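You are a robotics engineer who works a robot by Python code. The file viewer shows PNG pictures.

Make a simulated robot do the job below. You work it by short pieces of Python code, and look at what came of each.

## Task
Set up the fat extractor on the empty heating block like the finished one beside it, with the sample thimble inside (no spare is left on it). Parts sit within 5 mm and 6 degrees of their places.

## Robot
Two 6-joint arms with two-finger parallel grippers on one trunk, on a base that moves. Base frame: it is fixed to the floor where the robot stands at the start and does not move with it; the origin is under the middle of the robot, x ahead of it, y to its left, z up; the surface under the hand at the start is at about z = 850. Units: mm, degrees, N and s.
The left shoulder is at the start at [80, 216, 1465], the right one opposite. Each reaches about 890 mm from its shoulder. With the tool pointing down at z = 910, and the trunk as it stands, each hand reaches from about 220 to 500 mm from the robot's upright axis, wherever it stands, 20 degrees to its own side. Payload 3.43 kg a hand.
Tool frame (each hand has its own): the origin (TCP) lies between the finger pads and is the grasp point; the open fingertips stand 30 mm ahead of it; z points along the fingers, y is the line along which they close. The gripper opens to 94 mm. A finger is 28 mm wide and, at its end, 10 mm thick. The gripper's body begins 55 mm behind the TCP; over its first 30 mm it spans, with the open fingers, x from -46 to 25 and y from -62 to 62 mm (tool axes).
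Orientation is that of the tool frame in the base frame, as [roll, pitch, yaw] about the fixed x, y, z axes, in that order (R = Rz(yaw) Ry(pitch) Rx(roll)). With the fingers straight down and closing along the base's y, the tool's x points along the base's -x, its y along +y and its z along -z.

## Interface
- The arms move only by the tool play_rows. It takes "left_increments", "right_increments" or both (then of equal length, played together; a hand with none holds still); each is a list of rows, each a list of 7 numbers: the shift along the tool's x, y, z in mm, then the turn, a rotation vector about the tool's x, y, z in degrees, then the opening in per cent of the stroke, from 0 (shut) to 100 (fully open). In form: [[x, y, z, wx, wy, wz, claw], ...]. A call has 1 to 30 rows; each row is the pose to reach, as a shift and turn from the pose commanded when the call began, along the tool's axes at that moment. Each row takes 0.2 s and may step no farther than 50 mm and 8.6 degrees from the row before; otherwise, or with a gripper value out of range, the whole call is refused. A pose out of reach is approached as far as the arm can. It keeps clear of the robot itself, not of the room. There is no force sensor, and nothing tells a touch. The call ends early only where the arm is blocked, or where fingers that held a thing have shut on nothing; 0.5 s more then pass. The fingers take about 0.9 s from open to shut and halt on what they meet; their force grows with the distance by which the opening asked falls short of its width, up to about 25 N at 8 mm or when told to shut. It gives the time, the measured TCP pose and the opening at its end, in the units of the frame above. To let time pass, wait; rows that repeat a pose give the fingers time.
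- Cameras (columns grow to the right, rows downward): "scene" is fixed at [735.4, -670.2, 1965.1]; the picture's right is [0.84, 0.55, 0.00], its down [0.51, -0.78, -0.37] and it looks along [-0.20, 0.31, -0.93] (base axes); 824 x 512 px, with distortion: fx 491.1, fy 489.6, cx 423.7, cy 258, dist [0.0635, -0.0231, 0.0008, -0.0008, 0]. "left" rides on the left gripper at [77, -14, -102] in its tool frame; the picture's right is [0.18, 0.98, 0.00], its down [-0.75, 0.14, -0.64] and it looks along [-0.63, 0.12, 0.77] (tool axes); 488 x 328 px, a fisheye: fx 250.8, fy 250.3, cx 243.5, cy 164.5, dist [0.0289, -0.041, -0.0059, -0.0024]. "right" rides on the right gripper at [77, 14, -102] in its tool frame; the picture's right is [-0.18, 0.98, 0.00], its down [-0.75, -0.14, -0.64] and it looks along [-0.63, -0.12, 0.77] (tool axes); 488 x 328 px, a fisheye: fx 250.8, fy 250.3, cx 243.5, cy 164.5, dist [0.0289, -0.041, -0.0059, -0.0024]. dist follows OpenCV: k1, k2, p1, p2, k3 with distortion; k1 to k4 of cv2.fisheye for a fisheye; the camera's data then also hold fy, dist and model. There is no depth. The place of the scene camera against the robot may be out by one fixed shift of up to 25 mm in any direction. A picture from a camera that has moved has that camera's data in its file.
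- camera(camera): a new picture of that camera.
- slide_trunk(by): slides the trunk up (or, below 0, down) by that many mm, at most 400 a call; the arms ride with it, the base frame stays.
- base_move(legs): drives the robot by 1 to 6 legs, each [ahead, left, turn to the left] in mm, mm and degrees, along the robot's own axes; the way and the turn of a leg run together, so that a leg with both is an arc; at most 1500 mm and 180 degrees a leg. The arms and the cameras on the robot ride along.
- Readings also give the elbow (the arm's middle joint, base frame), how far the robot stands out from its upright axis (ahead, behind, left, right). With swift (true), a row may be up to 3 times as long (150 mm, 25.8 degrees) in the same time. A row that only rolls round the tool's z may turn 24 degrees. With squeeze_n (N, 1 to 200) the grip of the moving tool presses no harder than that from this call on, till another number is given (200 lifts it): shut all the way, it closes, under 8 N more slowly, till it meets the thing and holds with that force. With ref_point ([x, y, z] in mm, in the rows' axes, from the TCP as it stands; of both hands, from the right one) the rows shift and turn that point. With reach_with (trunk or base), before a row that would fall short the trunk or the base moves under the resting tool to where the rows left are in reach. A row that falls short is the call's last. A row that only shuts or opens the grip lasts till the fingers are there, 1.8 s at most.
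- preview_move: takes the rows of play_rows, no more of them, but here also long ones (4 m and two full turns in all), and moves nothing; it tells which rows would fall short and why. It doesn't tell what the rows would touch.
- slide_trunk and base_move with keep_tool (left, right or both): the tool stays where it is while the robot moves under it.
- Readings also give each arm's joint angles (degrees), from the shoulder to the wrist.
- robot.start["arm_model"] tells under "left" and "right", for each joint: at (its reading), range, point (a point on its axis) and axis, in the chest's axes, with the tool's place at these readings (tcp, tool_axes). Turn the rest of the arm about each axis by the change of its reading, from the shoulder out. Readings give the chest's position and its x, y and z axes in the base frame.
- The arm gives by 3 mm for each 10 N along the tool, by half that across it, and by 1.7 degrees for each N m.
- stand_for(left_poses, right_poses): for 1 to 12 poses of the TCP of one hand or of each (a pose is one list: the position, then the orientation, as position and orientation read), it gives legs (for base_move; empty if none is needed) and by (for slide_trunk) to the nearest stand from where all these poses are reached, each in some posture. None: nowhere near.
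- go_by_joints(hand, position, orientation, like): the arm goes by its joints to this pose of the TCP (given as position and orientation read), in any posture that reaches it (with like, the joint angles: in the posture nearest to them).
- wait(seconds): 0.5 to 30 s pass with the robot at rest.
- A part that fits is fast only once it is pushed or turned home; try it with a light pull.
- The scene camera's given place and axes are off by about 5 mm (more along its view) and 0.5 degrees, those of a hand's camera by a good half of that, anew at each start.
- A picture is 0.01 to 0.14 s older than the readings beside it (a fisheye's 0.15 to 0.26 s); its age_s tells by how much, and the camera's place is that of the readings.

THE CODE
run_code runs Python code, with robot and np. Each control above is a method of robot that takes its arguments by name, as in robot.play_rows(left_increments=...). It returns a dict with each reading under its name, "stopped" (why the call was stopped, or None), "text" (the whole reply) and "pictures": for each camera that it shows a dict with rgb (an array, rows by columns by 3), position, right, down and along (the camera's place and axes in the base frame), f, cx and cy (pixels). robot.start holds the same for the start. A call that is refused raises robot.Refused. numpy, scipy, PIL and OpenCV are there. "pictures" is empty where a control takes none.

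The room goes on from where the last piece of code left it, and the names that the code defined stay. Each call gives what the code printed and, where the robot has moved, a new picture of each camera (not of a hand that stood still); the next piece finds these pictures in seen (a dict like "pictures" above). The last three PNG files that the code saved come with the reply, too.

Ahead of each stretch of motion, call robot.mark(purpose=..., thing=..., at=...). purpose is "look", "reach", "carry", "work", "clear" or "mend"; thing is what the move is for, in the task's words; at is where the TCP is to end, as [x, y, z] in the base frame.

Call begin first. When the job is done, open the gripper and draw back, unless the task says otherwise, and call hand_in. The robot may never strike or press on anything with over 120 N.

Request:
begin()

```text
The code runs in /workdir/runs/start0.
time: 0.0
left_position: [522.0, -94.7, 1084.0]
left_orientation: [-180.0, 0.0, 180.0]
left_grip_width: 94.1
left_joint angles: [-34.9, 34.7, 0.0, 80.2, 0.0, -114.9, 34.9]
left_elbow: [274.2, 78.7, 1190.3]
right_position: [372.3, -456.4, 999.0]
right_orientation: [180.0, 0.0, -180.0]
right_grip_width: 94.0
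right_joint angles: [39.5, 6.0, 0.0, 108.2, 0.0, -114.2, -39.5]
right_elbow: [139.1, -264.9, 1110.0]
trunk travel left (down, up): [-796.0, 44.0]
robot x, y, heading: [3.7, 0.8, 0.0]
stands out: [578.0, 332.0, 313.0, 519.0]
chest position: [0.1, 0.5, 1464.9]
chest axes: [[1.0, 0.0, -0.0002], [0.0, 1.0, 0.0001], [0.0002, -0.0001, 1.0]]
at 0 s; pictures: scene, right, left
```

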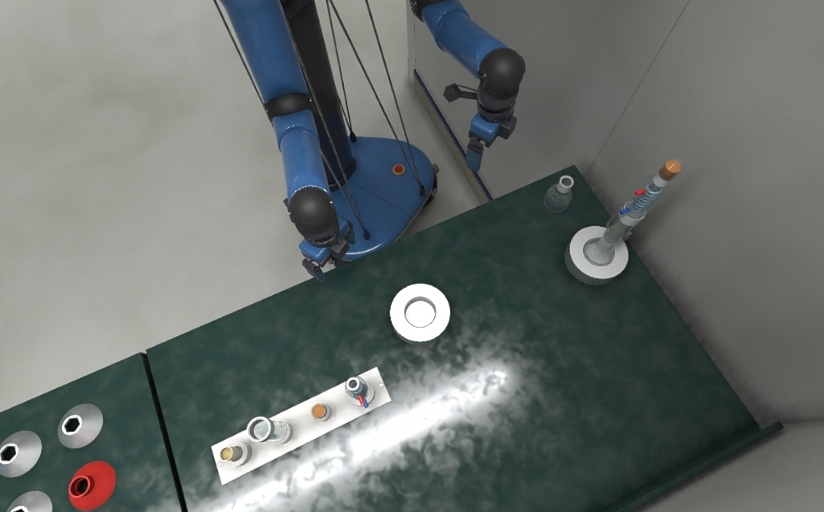

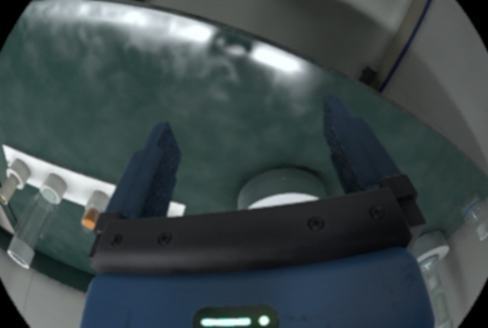

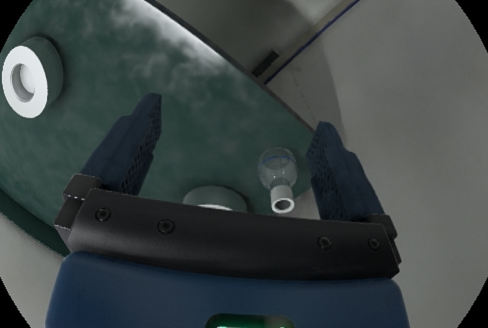

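```python
import numpy as np, cv2
from PIL import Image
s=robot.start
print(s.keys())
for k,v in s.items():
    if k not in('pictures',): print(k,v)
for k,p in s['pictures'].items():
    print(k,{a:(b if a!='rgb' else b.shape) for a,b in p.items()})
def crop(rgb,x0,y0,x1,y1,sc,name):
    im=Image.fromarray(rgb[y0:y1,x0:x1]).resize(((x1-x0)*sc,(y1-y0)*sc),Image.BICUBIC); im.save(name)
rgb=s['pictures']['scene']['rgb']
crop(rgb,520,140,720,300,6,'a.png')
crop(rgb,200,350,410,500,6,'b.png')
crop(rgb,0,0,824,512,2,'c.png')
```

```text
dict_keys(['stopped', 'text', 'time', 'left_position', 'left_orientation', 'left_grip_width', 'left_joint angles', 'left_elbow', 'right_position', 'right_orientation', 'right_grip_width', 'right_joint angles', 'right_elbow', 'trunk travel left (down, up)', 'robot x, y, heading', 'stands out', 'chest position', 'chest axes', 'pictures', 'arm_model'])
stopped None
text time: 0.0
left_position: [522.0, -94.7, 1084.0]
left_orientation: [-180.0, 0.0, 180.0]
left_grip_width: 94.1
left_joint angles: [-34.9, 34.7, 0.0, 80.2, 0.0, -114.9, 34.9]
left_elbow: [274.2, 78.7, 1190.3]
right_position: [372.3, -456.4, 999.0]
right_orientation: [180.0, 0.0, -180.0]
right_grip_width: 94.0
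right_joint angles: [39.5, 6.0, 0.0, 108.2, 0.0, -114.2, -39.5]
right_elbow: [139.1, -264.9, 1110.0]
trunk travel left (down, up): [-796.0, 44.0]
robot x, y, heading: [3.7, 0.8, 0.0]
stands out: [578.0, 332.0, 313.0, 519.0]
chest position: [0.1, 0.5, 1464.9]
chest axes: [[1.0, 0.0, -0.0002], [0.0, 1.0, 0.0001], [0.0002, -0.0001, 1.0]]
time 0.0
left_position [522.0, -94.7, 1084.0]
left_orientation [-180.0, 0.0, 180.0]
left_grip_width 94.1
left_joint angles [-34.9, 34.7, 0.0, 80.2, 0.0, -114.9, 34.9]
left_elbow [274.2, 78.7, 1190.3]
right_position [372.3, -456.4, 999.0]
right_orientation [180.0, 0.0, -180.0]
right_grip_width 94.0
right_joint angles [39.5, 6.0, 0.0, 108.2, 0.0, -114.2, -39.5]
right_elbow [139.1, -264.9, 1110.0]
trunk travel left (down, up) [-796.0, 44.0]
robot x, y, heading [3.7, 0.8, 0.0]
stands out [578.0, 332.0, 313.0, 519.0]
chest position [0.1, 0.5, 1464.9]
chest axes [[1.0, 0.0, -0.0002], [0.0, 1.0, 0.0001], [0.0002, -0.0001, 1.0]]
arm_model {'left': {'at': [-34.9, 34.72, 0.0, 80.15, 0.0, -114.87, 34.91], 'range': [[-107.0, 107.0], [-66.0, 124.0], [0.0, 0.0], [2.0, 147.0], [-164.0, 164.0], [-115.0, 115.0], [-172.0, 172.0]], 'point': [[79.7, 215.8, 102.1], [79.7, 215.8, 0.2], [130.5, 180.4, -89.2], [274.0, 80.2, -276.6], [362.4, 18.6, -267.4], [523.0, -93.5, -176.5], [523.0, -93.5, -246.5]], 'axis': [[-0.0002, 0.0001, 1.0], [-0.5722, -0.8201, 0.0], [0.0, 0.0, 0.0], [-0.5722, -0.8201, 0.0], [-0.744, 0.5191, -0.4208], [-0.5722, -0.8201, -0.0001], [-0.0002, 0.0001, 1.0]], 'slides': [False, False, False, False, False, False, False], 'tcp': [523.1, -93.5, -381.5], 'tool_axes': [[-1.0, 0.0, -0.0002], [0.0, 1.0, -0.0001], [0.0002, -0.0001, -1.0]]}, 'right': {'at': [39.47, 6.03, 0.0, 108.16, 0.0, -114.19, -39.47], 'range': [[-107.0, 107.0], [-66.0, 124.0], [0.0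, 0.0], [2.0, 147.0], [-164.0, 164.0], [-115.0, 115.0], [-172.0, 172.0]], 'point': [[79.7, -215.4, 102.1], [79.7, -215.5, 0.3], [88.5, -222.7, -107.9], [137.6, -263.1, -356.3], [220.8, -331.7, -348.4], [372.9, -456.9, -259.8], [372.9, -456.9, -329.8]], 'axis': [[0.0002, -0.0001, -1.0], [-0.6357, -0.772, 0.0], [0.0, 0.0, 0.0], [-0.6357, -0.772, 0.0], [0.7041, -0.5798, 0.4101], [-0.6357, -0.7719, 0.0], [0.0002, -0.0002, -1.0]], 'slides': [False, False, False, False, False, False, False], 'tcp': [372.9, -456.9, -464.8], 'tool_axes': [[-1.0, 0.0001, -0.0002], [0.0001, 1.0, -0.0002], [0.0002, -0.0002, -1.0]]}}
scene {'position': array([ 735.4, -670.2, 1965.1]), 'right': array([0.8375, 0.5464, 0.    ]), 'down': array([ 0.5081, -0.7789, -0.3675]), 'along': array([-0.2008,  0.3078, -0.93  ]), 'f': 491.1, 'cx': 423.7, 'cy': 258.0, 'fy': 489.6, 'dist': array([ 0.0635, -0.0231,  0.0008, -0.0008,  0.    ]), 'model': 'radial', 'age_s': 0.042, 'rgb': (512, 824, 3)}
right {'position': array([ 296.2, -443.8, 1100.8]), 'right': array([1.855e-01, 9.827e-01, 5.000e-04]), 'down': array([ 0.7544, -0.1427,  0.6407]), 'along': array([ 0.6296, -0.1184, -0.7678]), 'f': 250.8, 'cx': 243.5, 'cy': 164.5, 'fy': 250.3, 'dist': array([ 0.0289, -0.041 , -0.0059, -0.0024]), 'model': 'fisheye', 'age_s': 0.195, 'rgb': (328, 488, 3)}
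left {'position': array([ 446.5, -109.4, 1183.8]), 'right': array([-1.831e-01,  9.831e-01,  4.000e-04]), 'down': array([0.7546, 0.1403, 0.641 ]), 'along': array([ 0.6301,  0.1176, -0.7675]), 'f': 250.8, 'cx': 243.5, 'cy': 164.5, 'fy': 250.3, 'dist': array([ 0.0289, -0.041 , -0.0059, -0.0024]), 'model': 'fisheye', 'age_s': 0.2, 'rgb': (328, 488, 3)}
at 0 s; pictures: a.png, b.png, c.png
```

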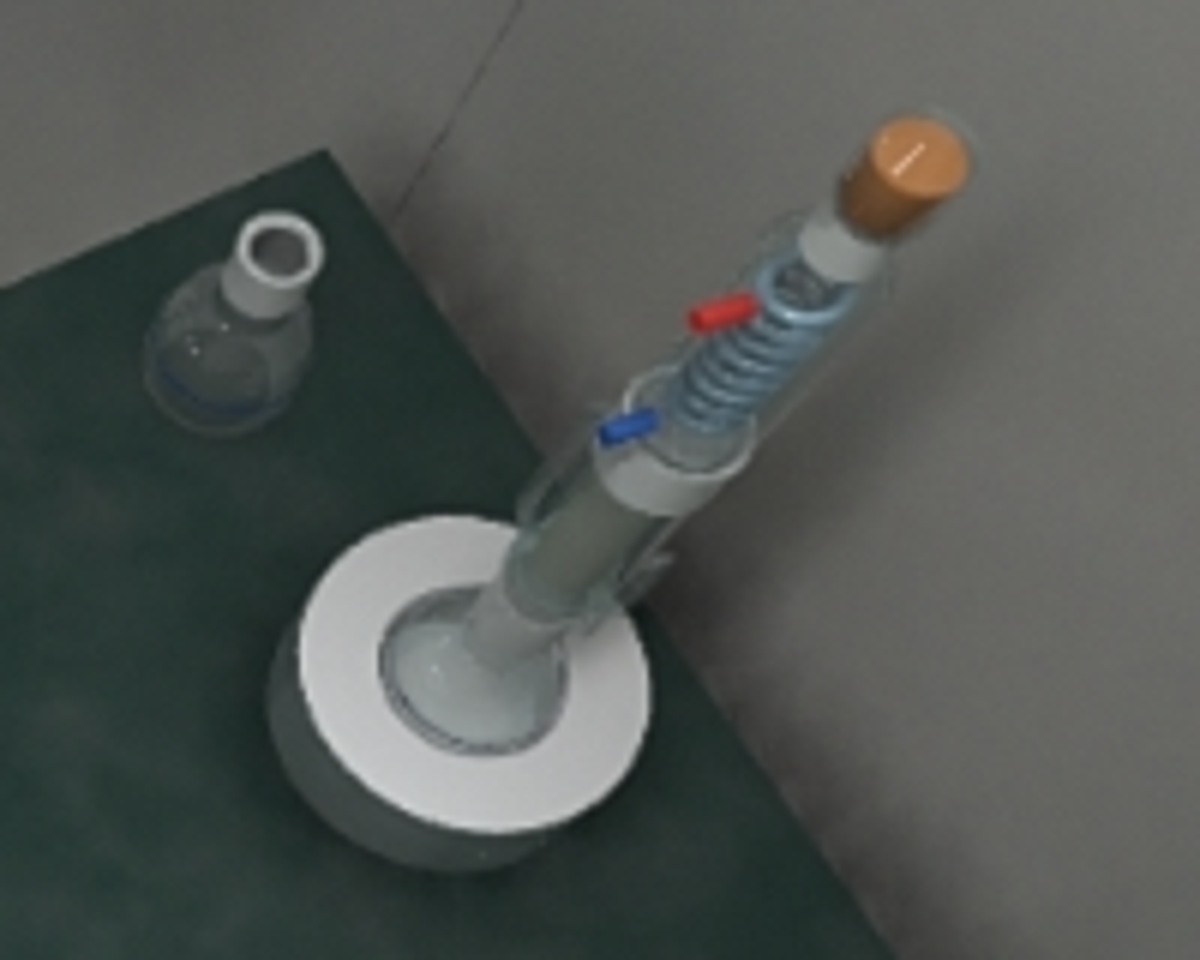

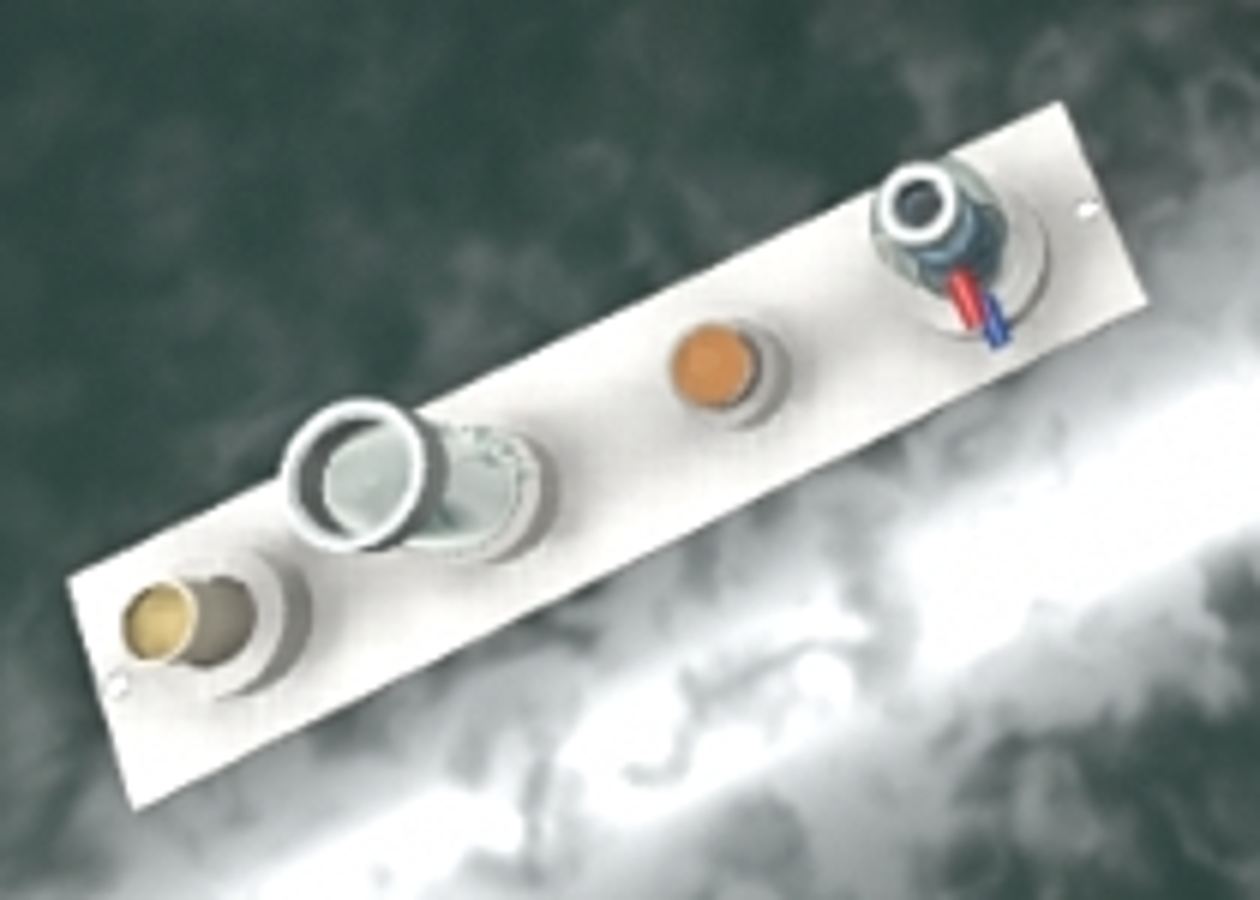

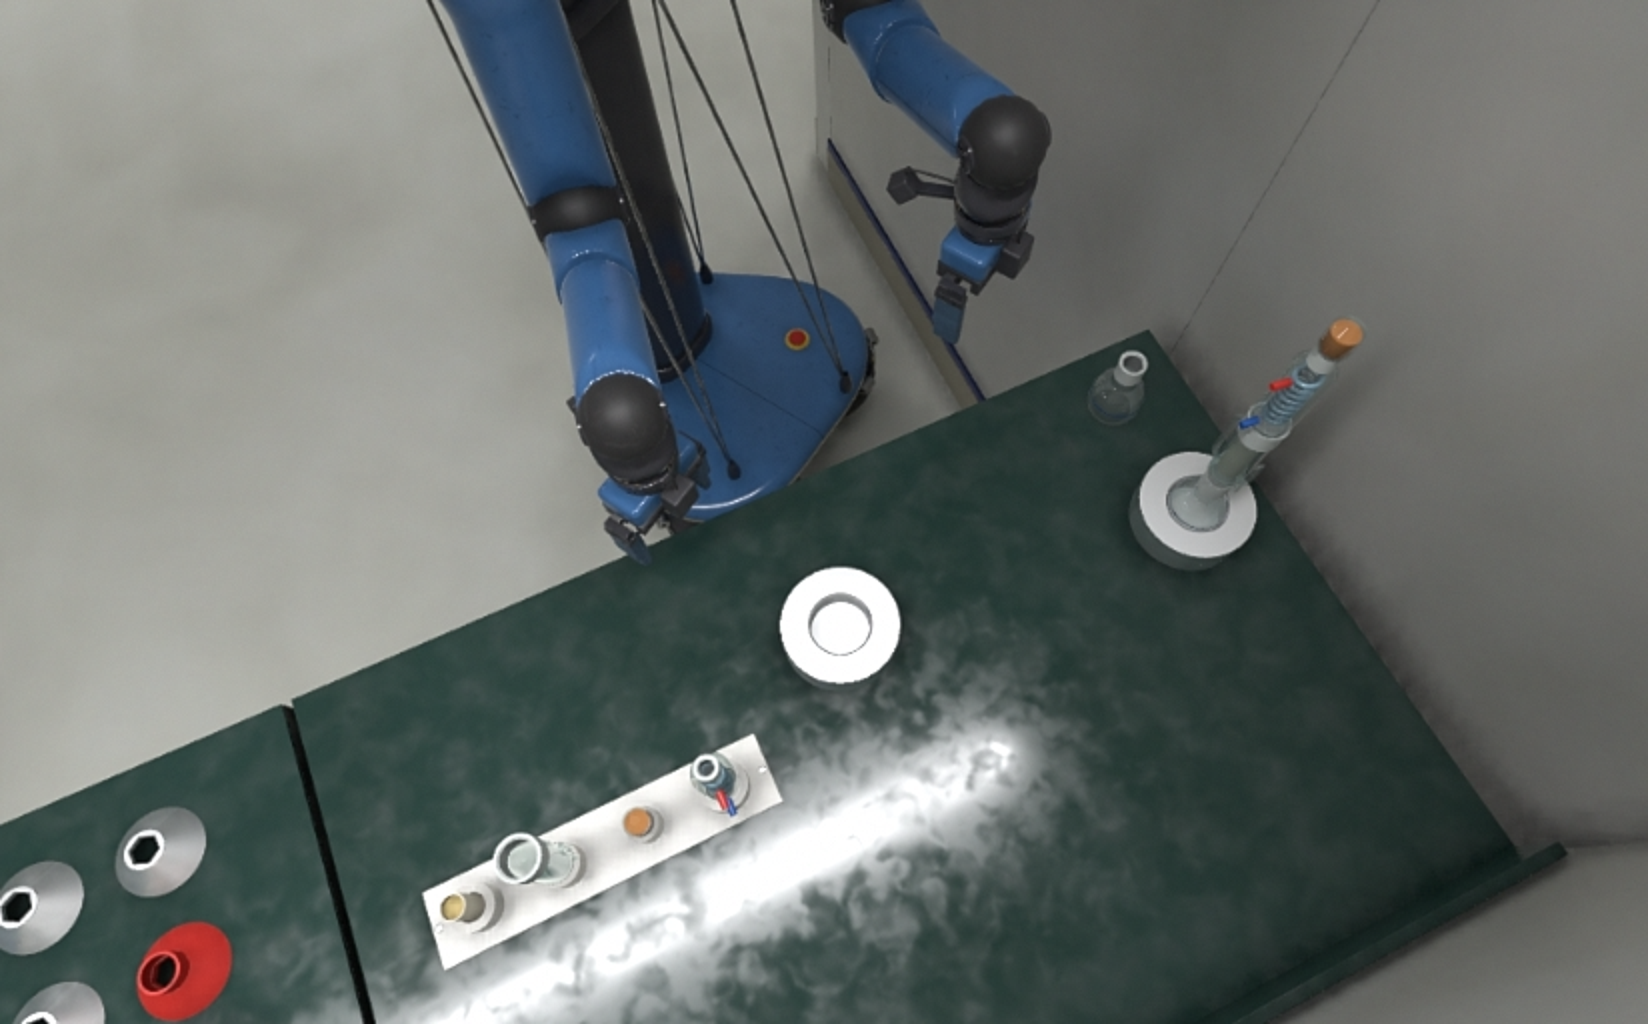

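```python
from scipy.spatial.transform import Rotation as Rot
from PIL import ImageDraw
def Rcam(p): return np.array([p['right'],p['down'],p['along']]).T
def Kof(p): return np.array([[p['f'],0,p['cx']],[0,p['fy'],p['cy']],[0,0,1.]])
def ray(p,u,v):
    pt=np.array([[[u,v]]],float)
    if p['model']=='fisheye': n=cv2.fisheye.undistortPoints(pt,Kof(p),np.array(p['dist'],float).reshape(4,1))[0,0]
    else: n=cv2.undistortPoints(pt,Kof(p),np.array(p['dist'],float))[0,0]
    d=Rcam(p)@np.array([n[0],n[1],1.]); return np.array(p['position'],float),d/np.linalg.norm(d)
def onz(p,u,v,z):
    o,d=ray(p,u,v); return o+d*(z-o[2])/d[2]
def proj(p,P):
    P=np.atleast_2d(np.array(P,float)); c=(P-p['position'])@Rcam(p)
    if p['model']=='fisheye':
        r=np.hypot(c[:,0],c[:,1]); th=np.arctan2(r,c[:,2]); k=p['dist']
        td=th*(1+k[0]*th**2+k[1]*th**4+k[2]*th**6+k[3]*th**8); s=td/np.maximum(r,1e-9)
        return np.c_[p['cx']+p['f']*c[:,0]*s,p['cy']+p['fy']*c[:,1]*s]
    return cv2.projectPoints(c.reshape(-1,1,3),np.zeros(3),np.zeros(3),Kof(p),np.array(p['dist'],float))[0][:,0]
def tri(obs):
    A=np.zeros((3,3));b=np.zeros(3);rs=[ray(*o) for o in obs]
    for o,d in rs:
        M=np.eye(3)-np.outer(d,d);A+=M;b+=M@o
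    X=np.linalg.solve(A,b)
    return X,[round(float(np.linalg.norm(np.cross(X-o,d))),1) for o,d in rs]
def avgpic(cam,n=8):
    ps=[robot.camera(camera=cam)['pictures'][cam] for _ in range(n)]
    p=dict(ps[-1]); p['rgb']=np.clip(np.mean([q['rgb'].astype(float) for q in ps],0)+.5,0,255).astype(np.uint8); return p
def crop(p,x0,y0,x1,y1,sc,name,pts=None,gain=1.0,grid=10,gamma=1.0,lines=None):
    rgb=p['rgb'] if isinstance(p,dict) else p
    a=np.clip(255*(rgb[y0:y1,x0:x1]/255.*gain)**gamma,0,255).astype(np.uint8)
    im=Image.fromarray(a).resize(((x1-x0)*sc,(y1-y0)*sc),Image.LANCZOS); d=ImageDraw.Draw(im)
    f=lambda u,v:((u-x0+.5)*sc,(v-y0+.5)*sc)
    if grid:
        for x in range((x0//grid+1)*grid,x1,grid):
            X=f(x,0)[0]; d.line([(X,0),(X,8)],fill=(255,255,0)); d.text((X+2,8),str(x),fill=(255,255,0))
        for y in range((y0//grid+1)*grid,y1,grid):
            Y=f(0,y)[1]; d.line([(0,Y),(8,Y)],fill=(255,255,0)); d.text((10,Y-5),str(y),fill=(255,255,0))
    if pts is not None:
        for u,v in pts:
            X,Y=f(u,v); d.ellipse([X-1,Y-1,X+1,Y+1],fill=(255,0,255))
    im.save(name)
np.set_printoptions(precision=1,suppress=True)
S0=avgpic('scene');L0=avgpic('left');R0=avgpic('right')
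print(robot.camera(camera='scene')['text'])
for n,(u,v) in dict(edge1=(147,350),edge2=(573,166),far=(760,428),rackA=(211.3,446.5),rackB=(376.5,366.5),rackC=(391,400),rackD=(222,484.5),flask=(557.5,200),block=(420,318),fin=(595,258)).items():
    print(n,onz(S0,u,v,850))
crop(L0,0,0,488,328,3,'a.png',grid=20,gamma=.7)
crop(R0,0,0,488,328,3,'b.png',grid=20,gamma=.7)
crop(S0,550,145,700,295,8,'c.png',gamma=.8)
```

```text
taken
edge1 [  98.6 -823.5  850. ]
edge2 [680.1 130.2 850. ]
far [1295.1 -237.2  850. ]
rackA [ 355.4 -897.5  850. ]
rackB [ 549.2 -577.9  850. ]
rackC [ 617.3 -619.4  850. ]
rackD [ 422.8 -939.   850. ]
flask [693.2  18.9 850. ]
block [ 569.7 -431.9  850. ]
fin [842.6 -74.  850. ]
at 0 s; pictures: a.png, b.png, c.png
```

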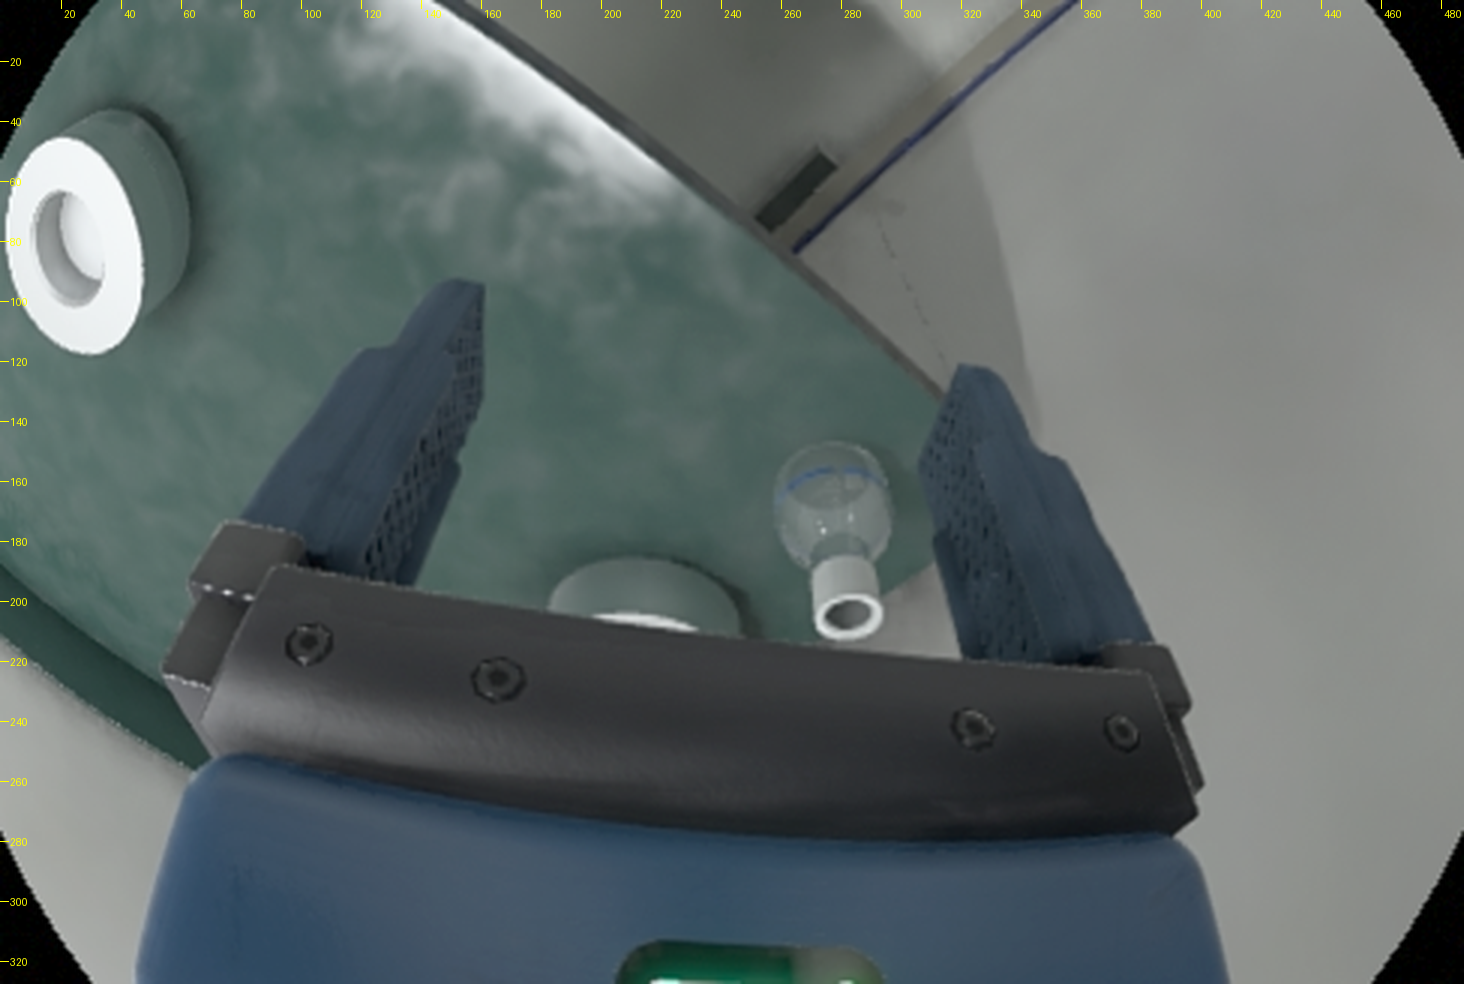

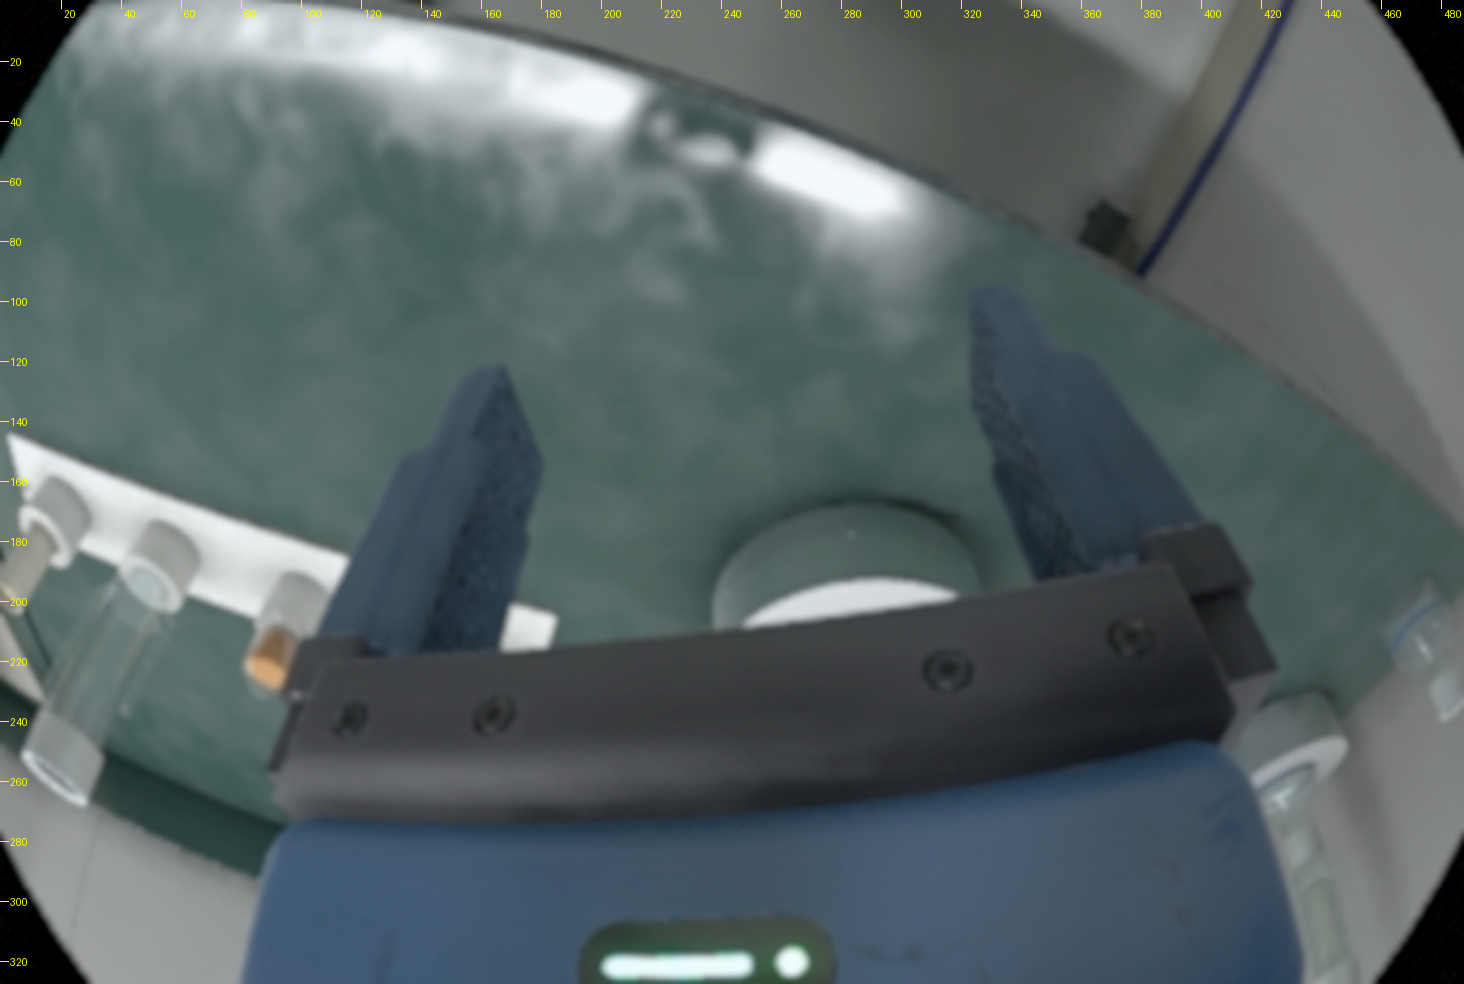

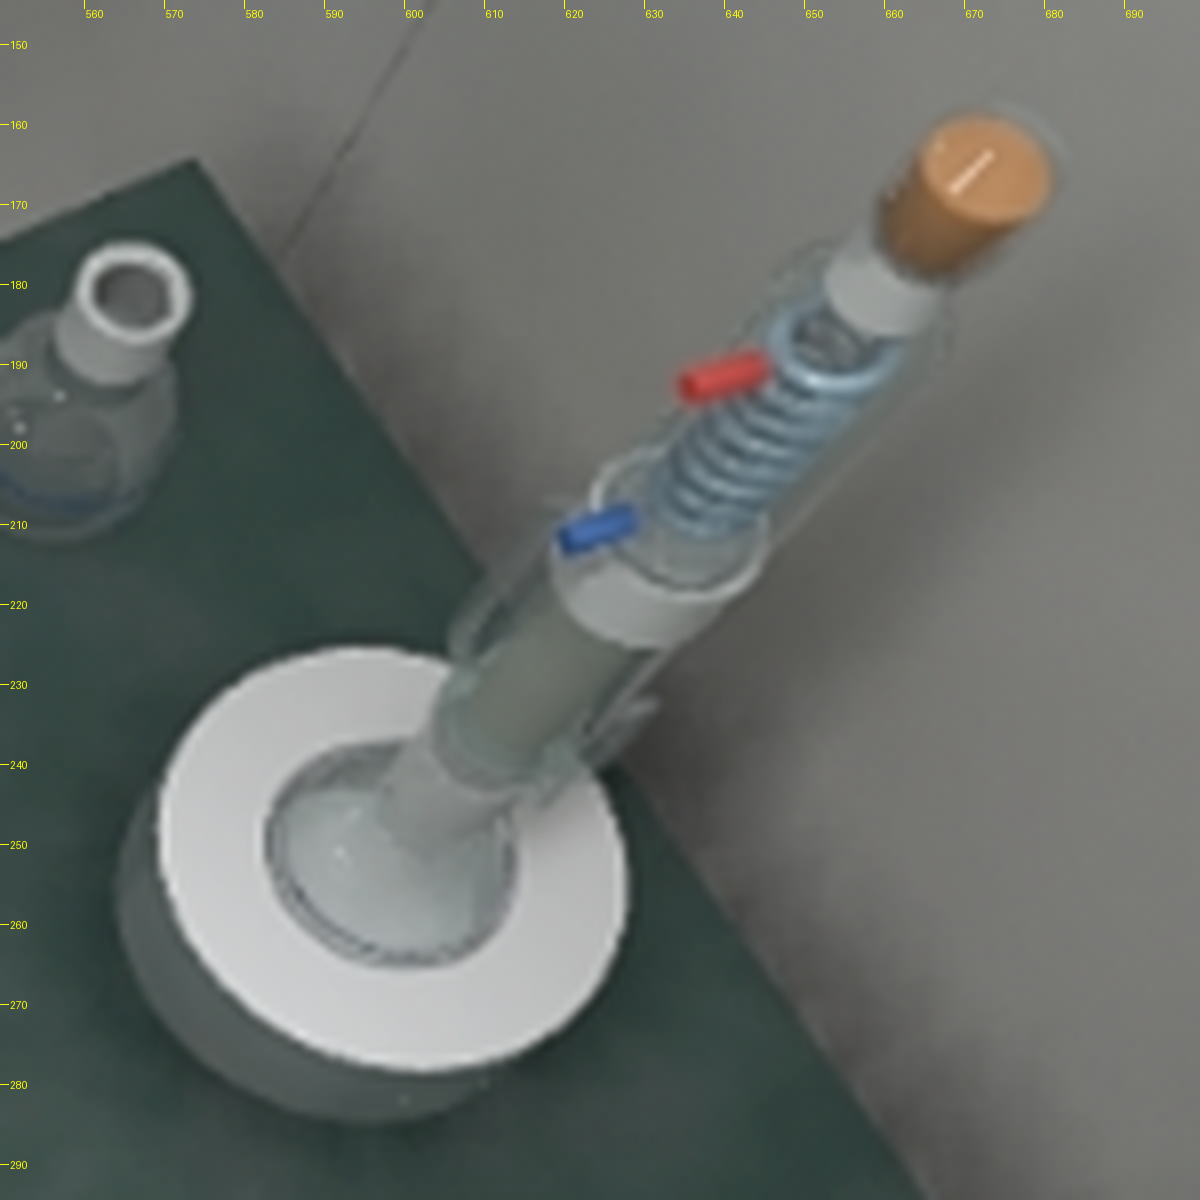

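```python
S0=avgpic('scene',24);L0=avgpic('left',16);R0=avgpic('right',16)
crop(S0,205,405,305,490,14,'a.png',grid=5,gamma=1.5)
crop(S0,300,360,400,430,14,'b.png',grid=5,gamma=1.5)
crop(R0,0,135,130,280,9,'c.png',grid=10,gamma=.7)
```

```text
at 0 s; pictures: a.png, b.png, c.png
```

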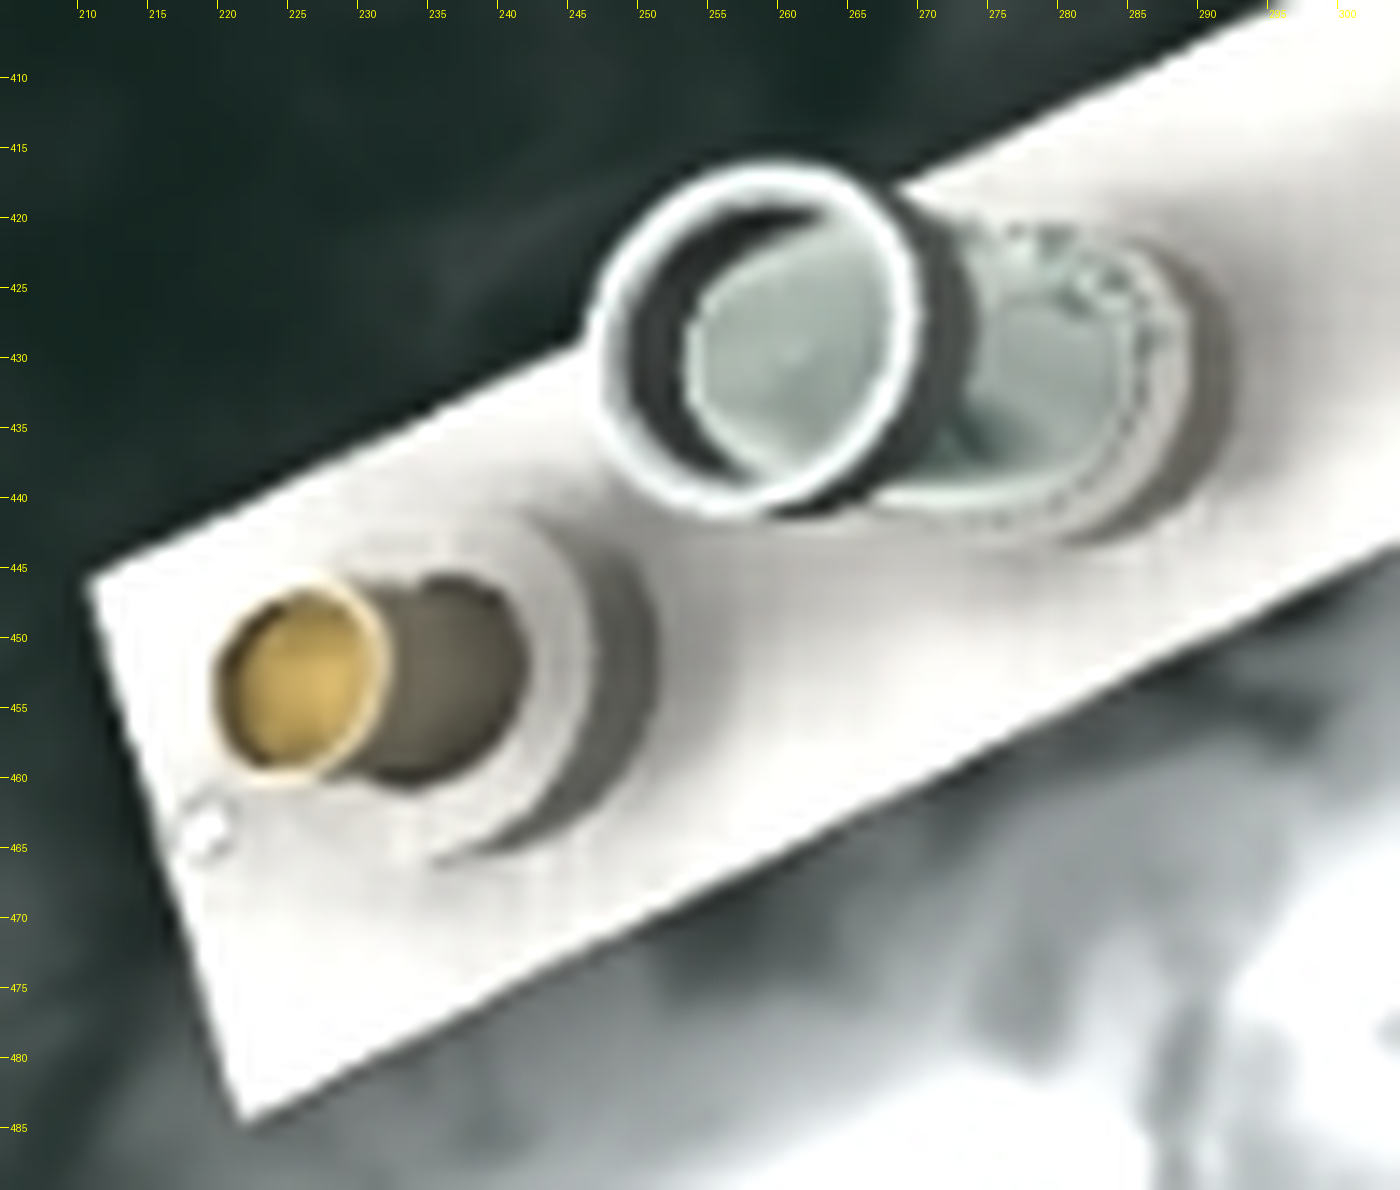

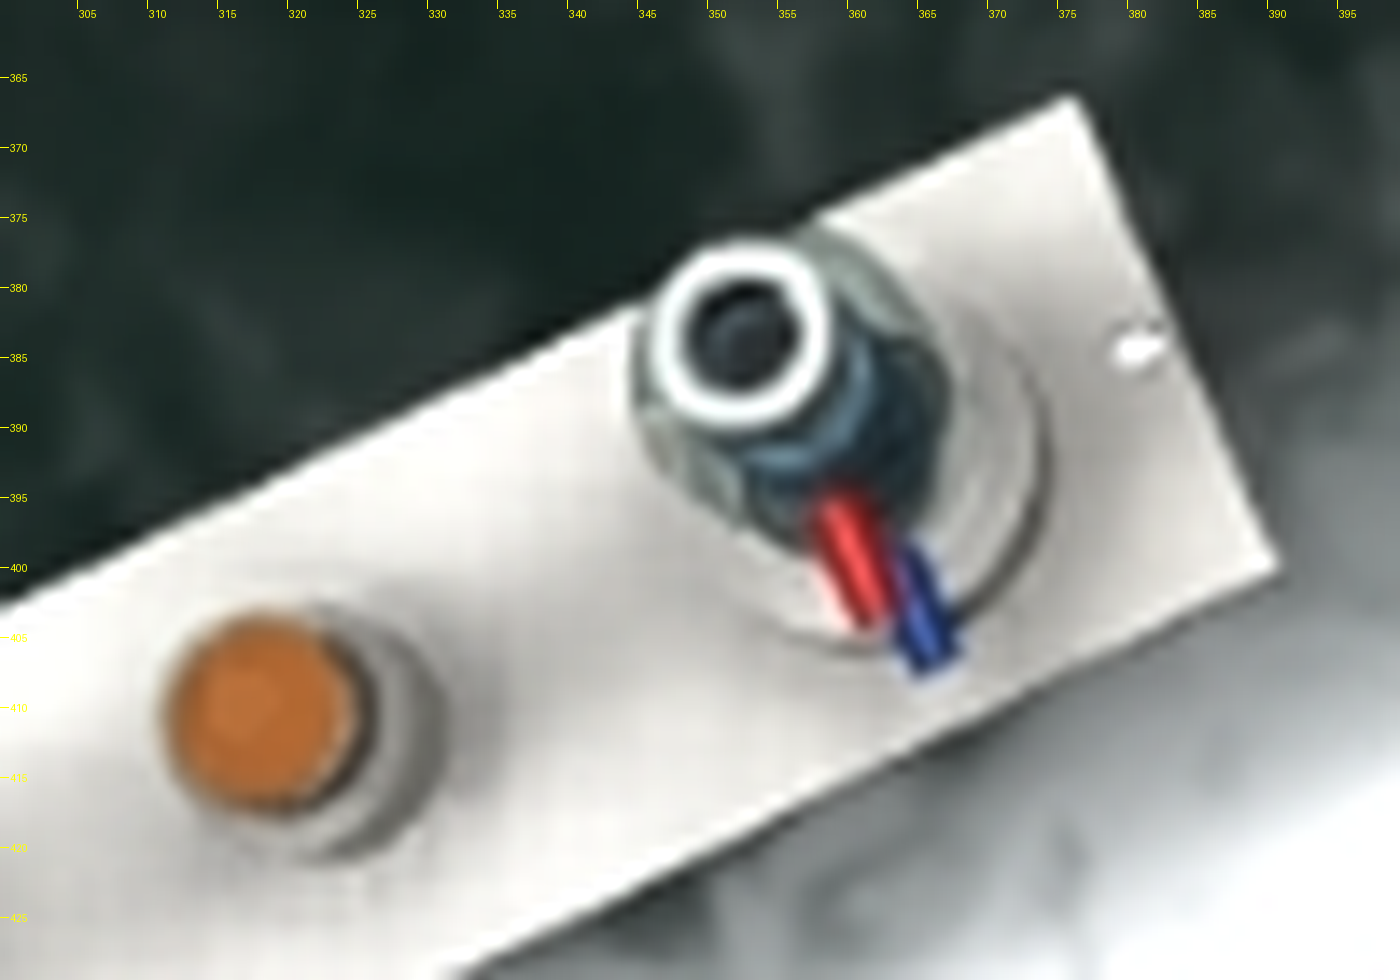

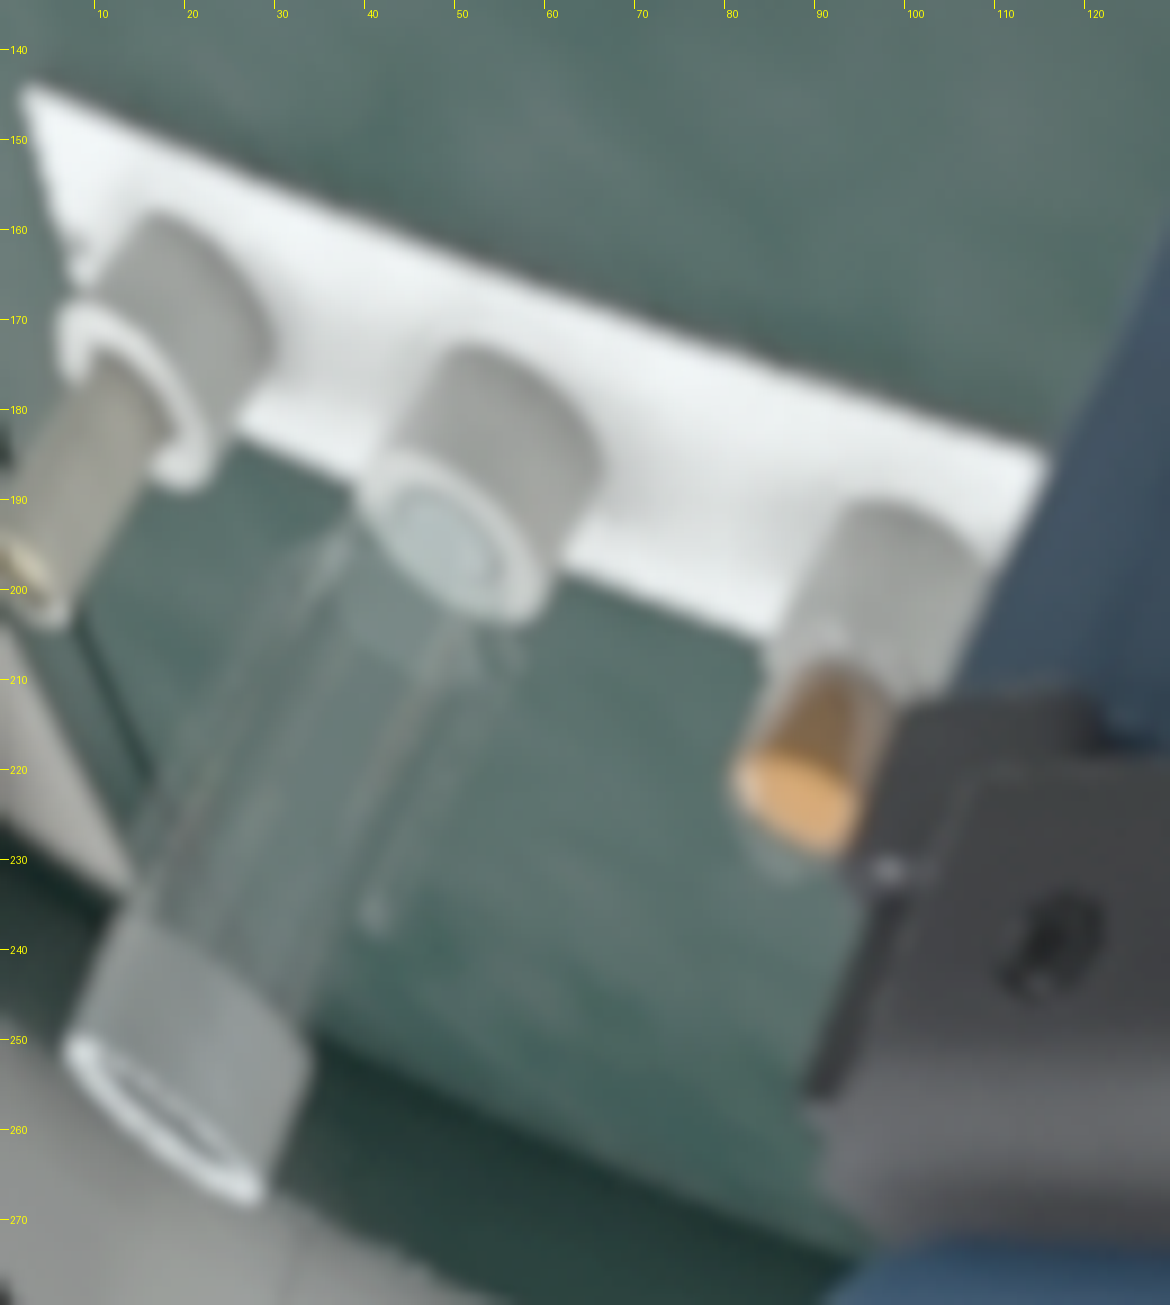

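```python
pts={'rackA':[(S0,210.3,445.7),(R0,1.5,143.5)],
'rackB':[(S0,376.2,366),(R0,185.3,205)],
'thimble top':[(S0,225.6,453.2),(R0,2,198.5)],
'ext top':[(S0,258.2,428.7),(R0,17.7,259)],
'dry top':[(S0,317.7,410.3),(R0,88.5,223.7)],
'flask top':[(S0,566.2,181),(L0,282.3,204.5),(R0,484,236)],
'block top':[(S0,419.7,312.3),(L0,23,82)],
'thim socket':[(S0,234.8,453.2),(R0,14.3,178.5)],
}
for k,o in pts.items(): print(k,*tri(o))
print(tri(pts['flask top'][1:]),tri(pts['flask top'][:2]))
crop(S0,380,275,460,355,14,'a.png',grid=5,gamma=1.)
crop(L0,0,25,80,125,11,'b.png',grid=5,gamma=1)
crop(L0,245,135,315,220,13,'c.png',grid=5,gamma=.8)
```

```text
rackA [ 362.3 -892.8  861.7] [5.7, 5.7]
rackB [ 550.4 -578.4  864. ] [0.1, 0.1]
thimble top [ 423.  -870.8  939.1] [6.5, 6.5]
ext top [ 468.1 -793.6 1019. ] [5.8, 5.8]
dry top [ 513.6 -717.1  917.1] [3.3, 3.3]
flask top [695.4  -5.3 958.1] [11.6, 3.5, 8.8]
block top [ 572.7 -431.8  904. ] [2.9, 2.9]
thim socket [ 422.8 -870.7  890.5] [6.2, 6.2]
(array([702.4,  -6.6, 951.5]), [1.9, 1.9]) (array([690.2,  -5.1, 965.1]), [6.7, 6.7])
at 0 s; pictures: a.png, b.png, c.png
```

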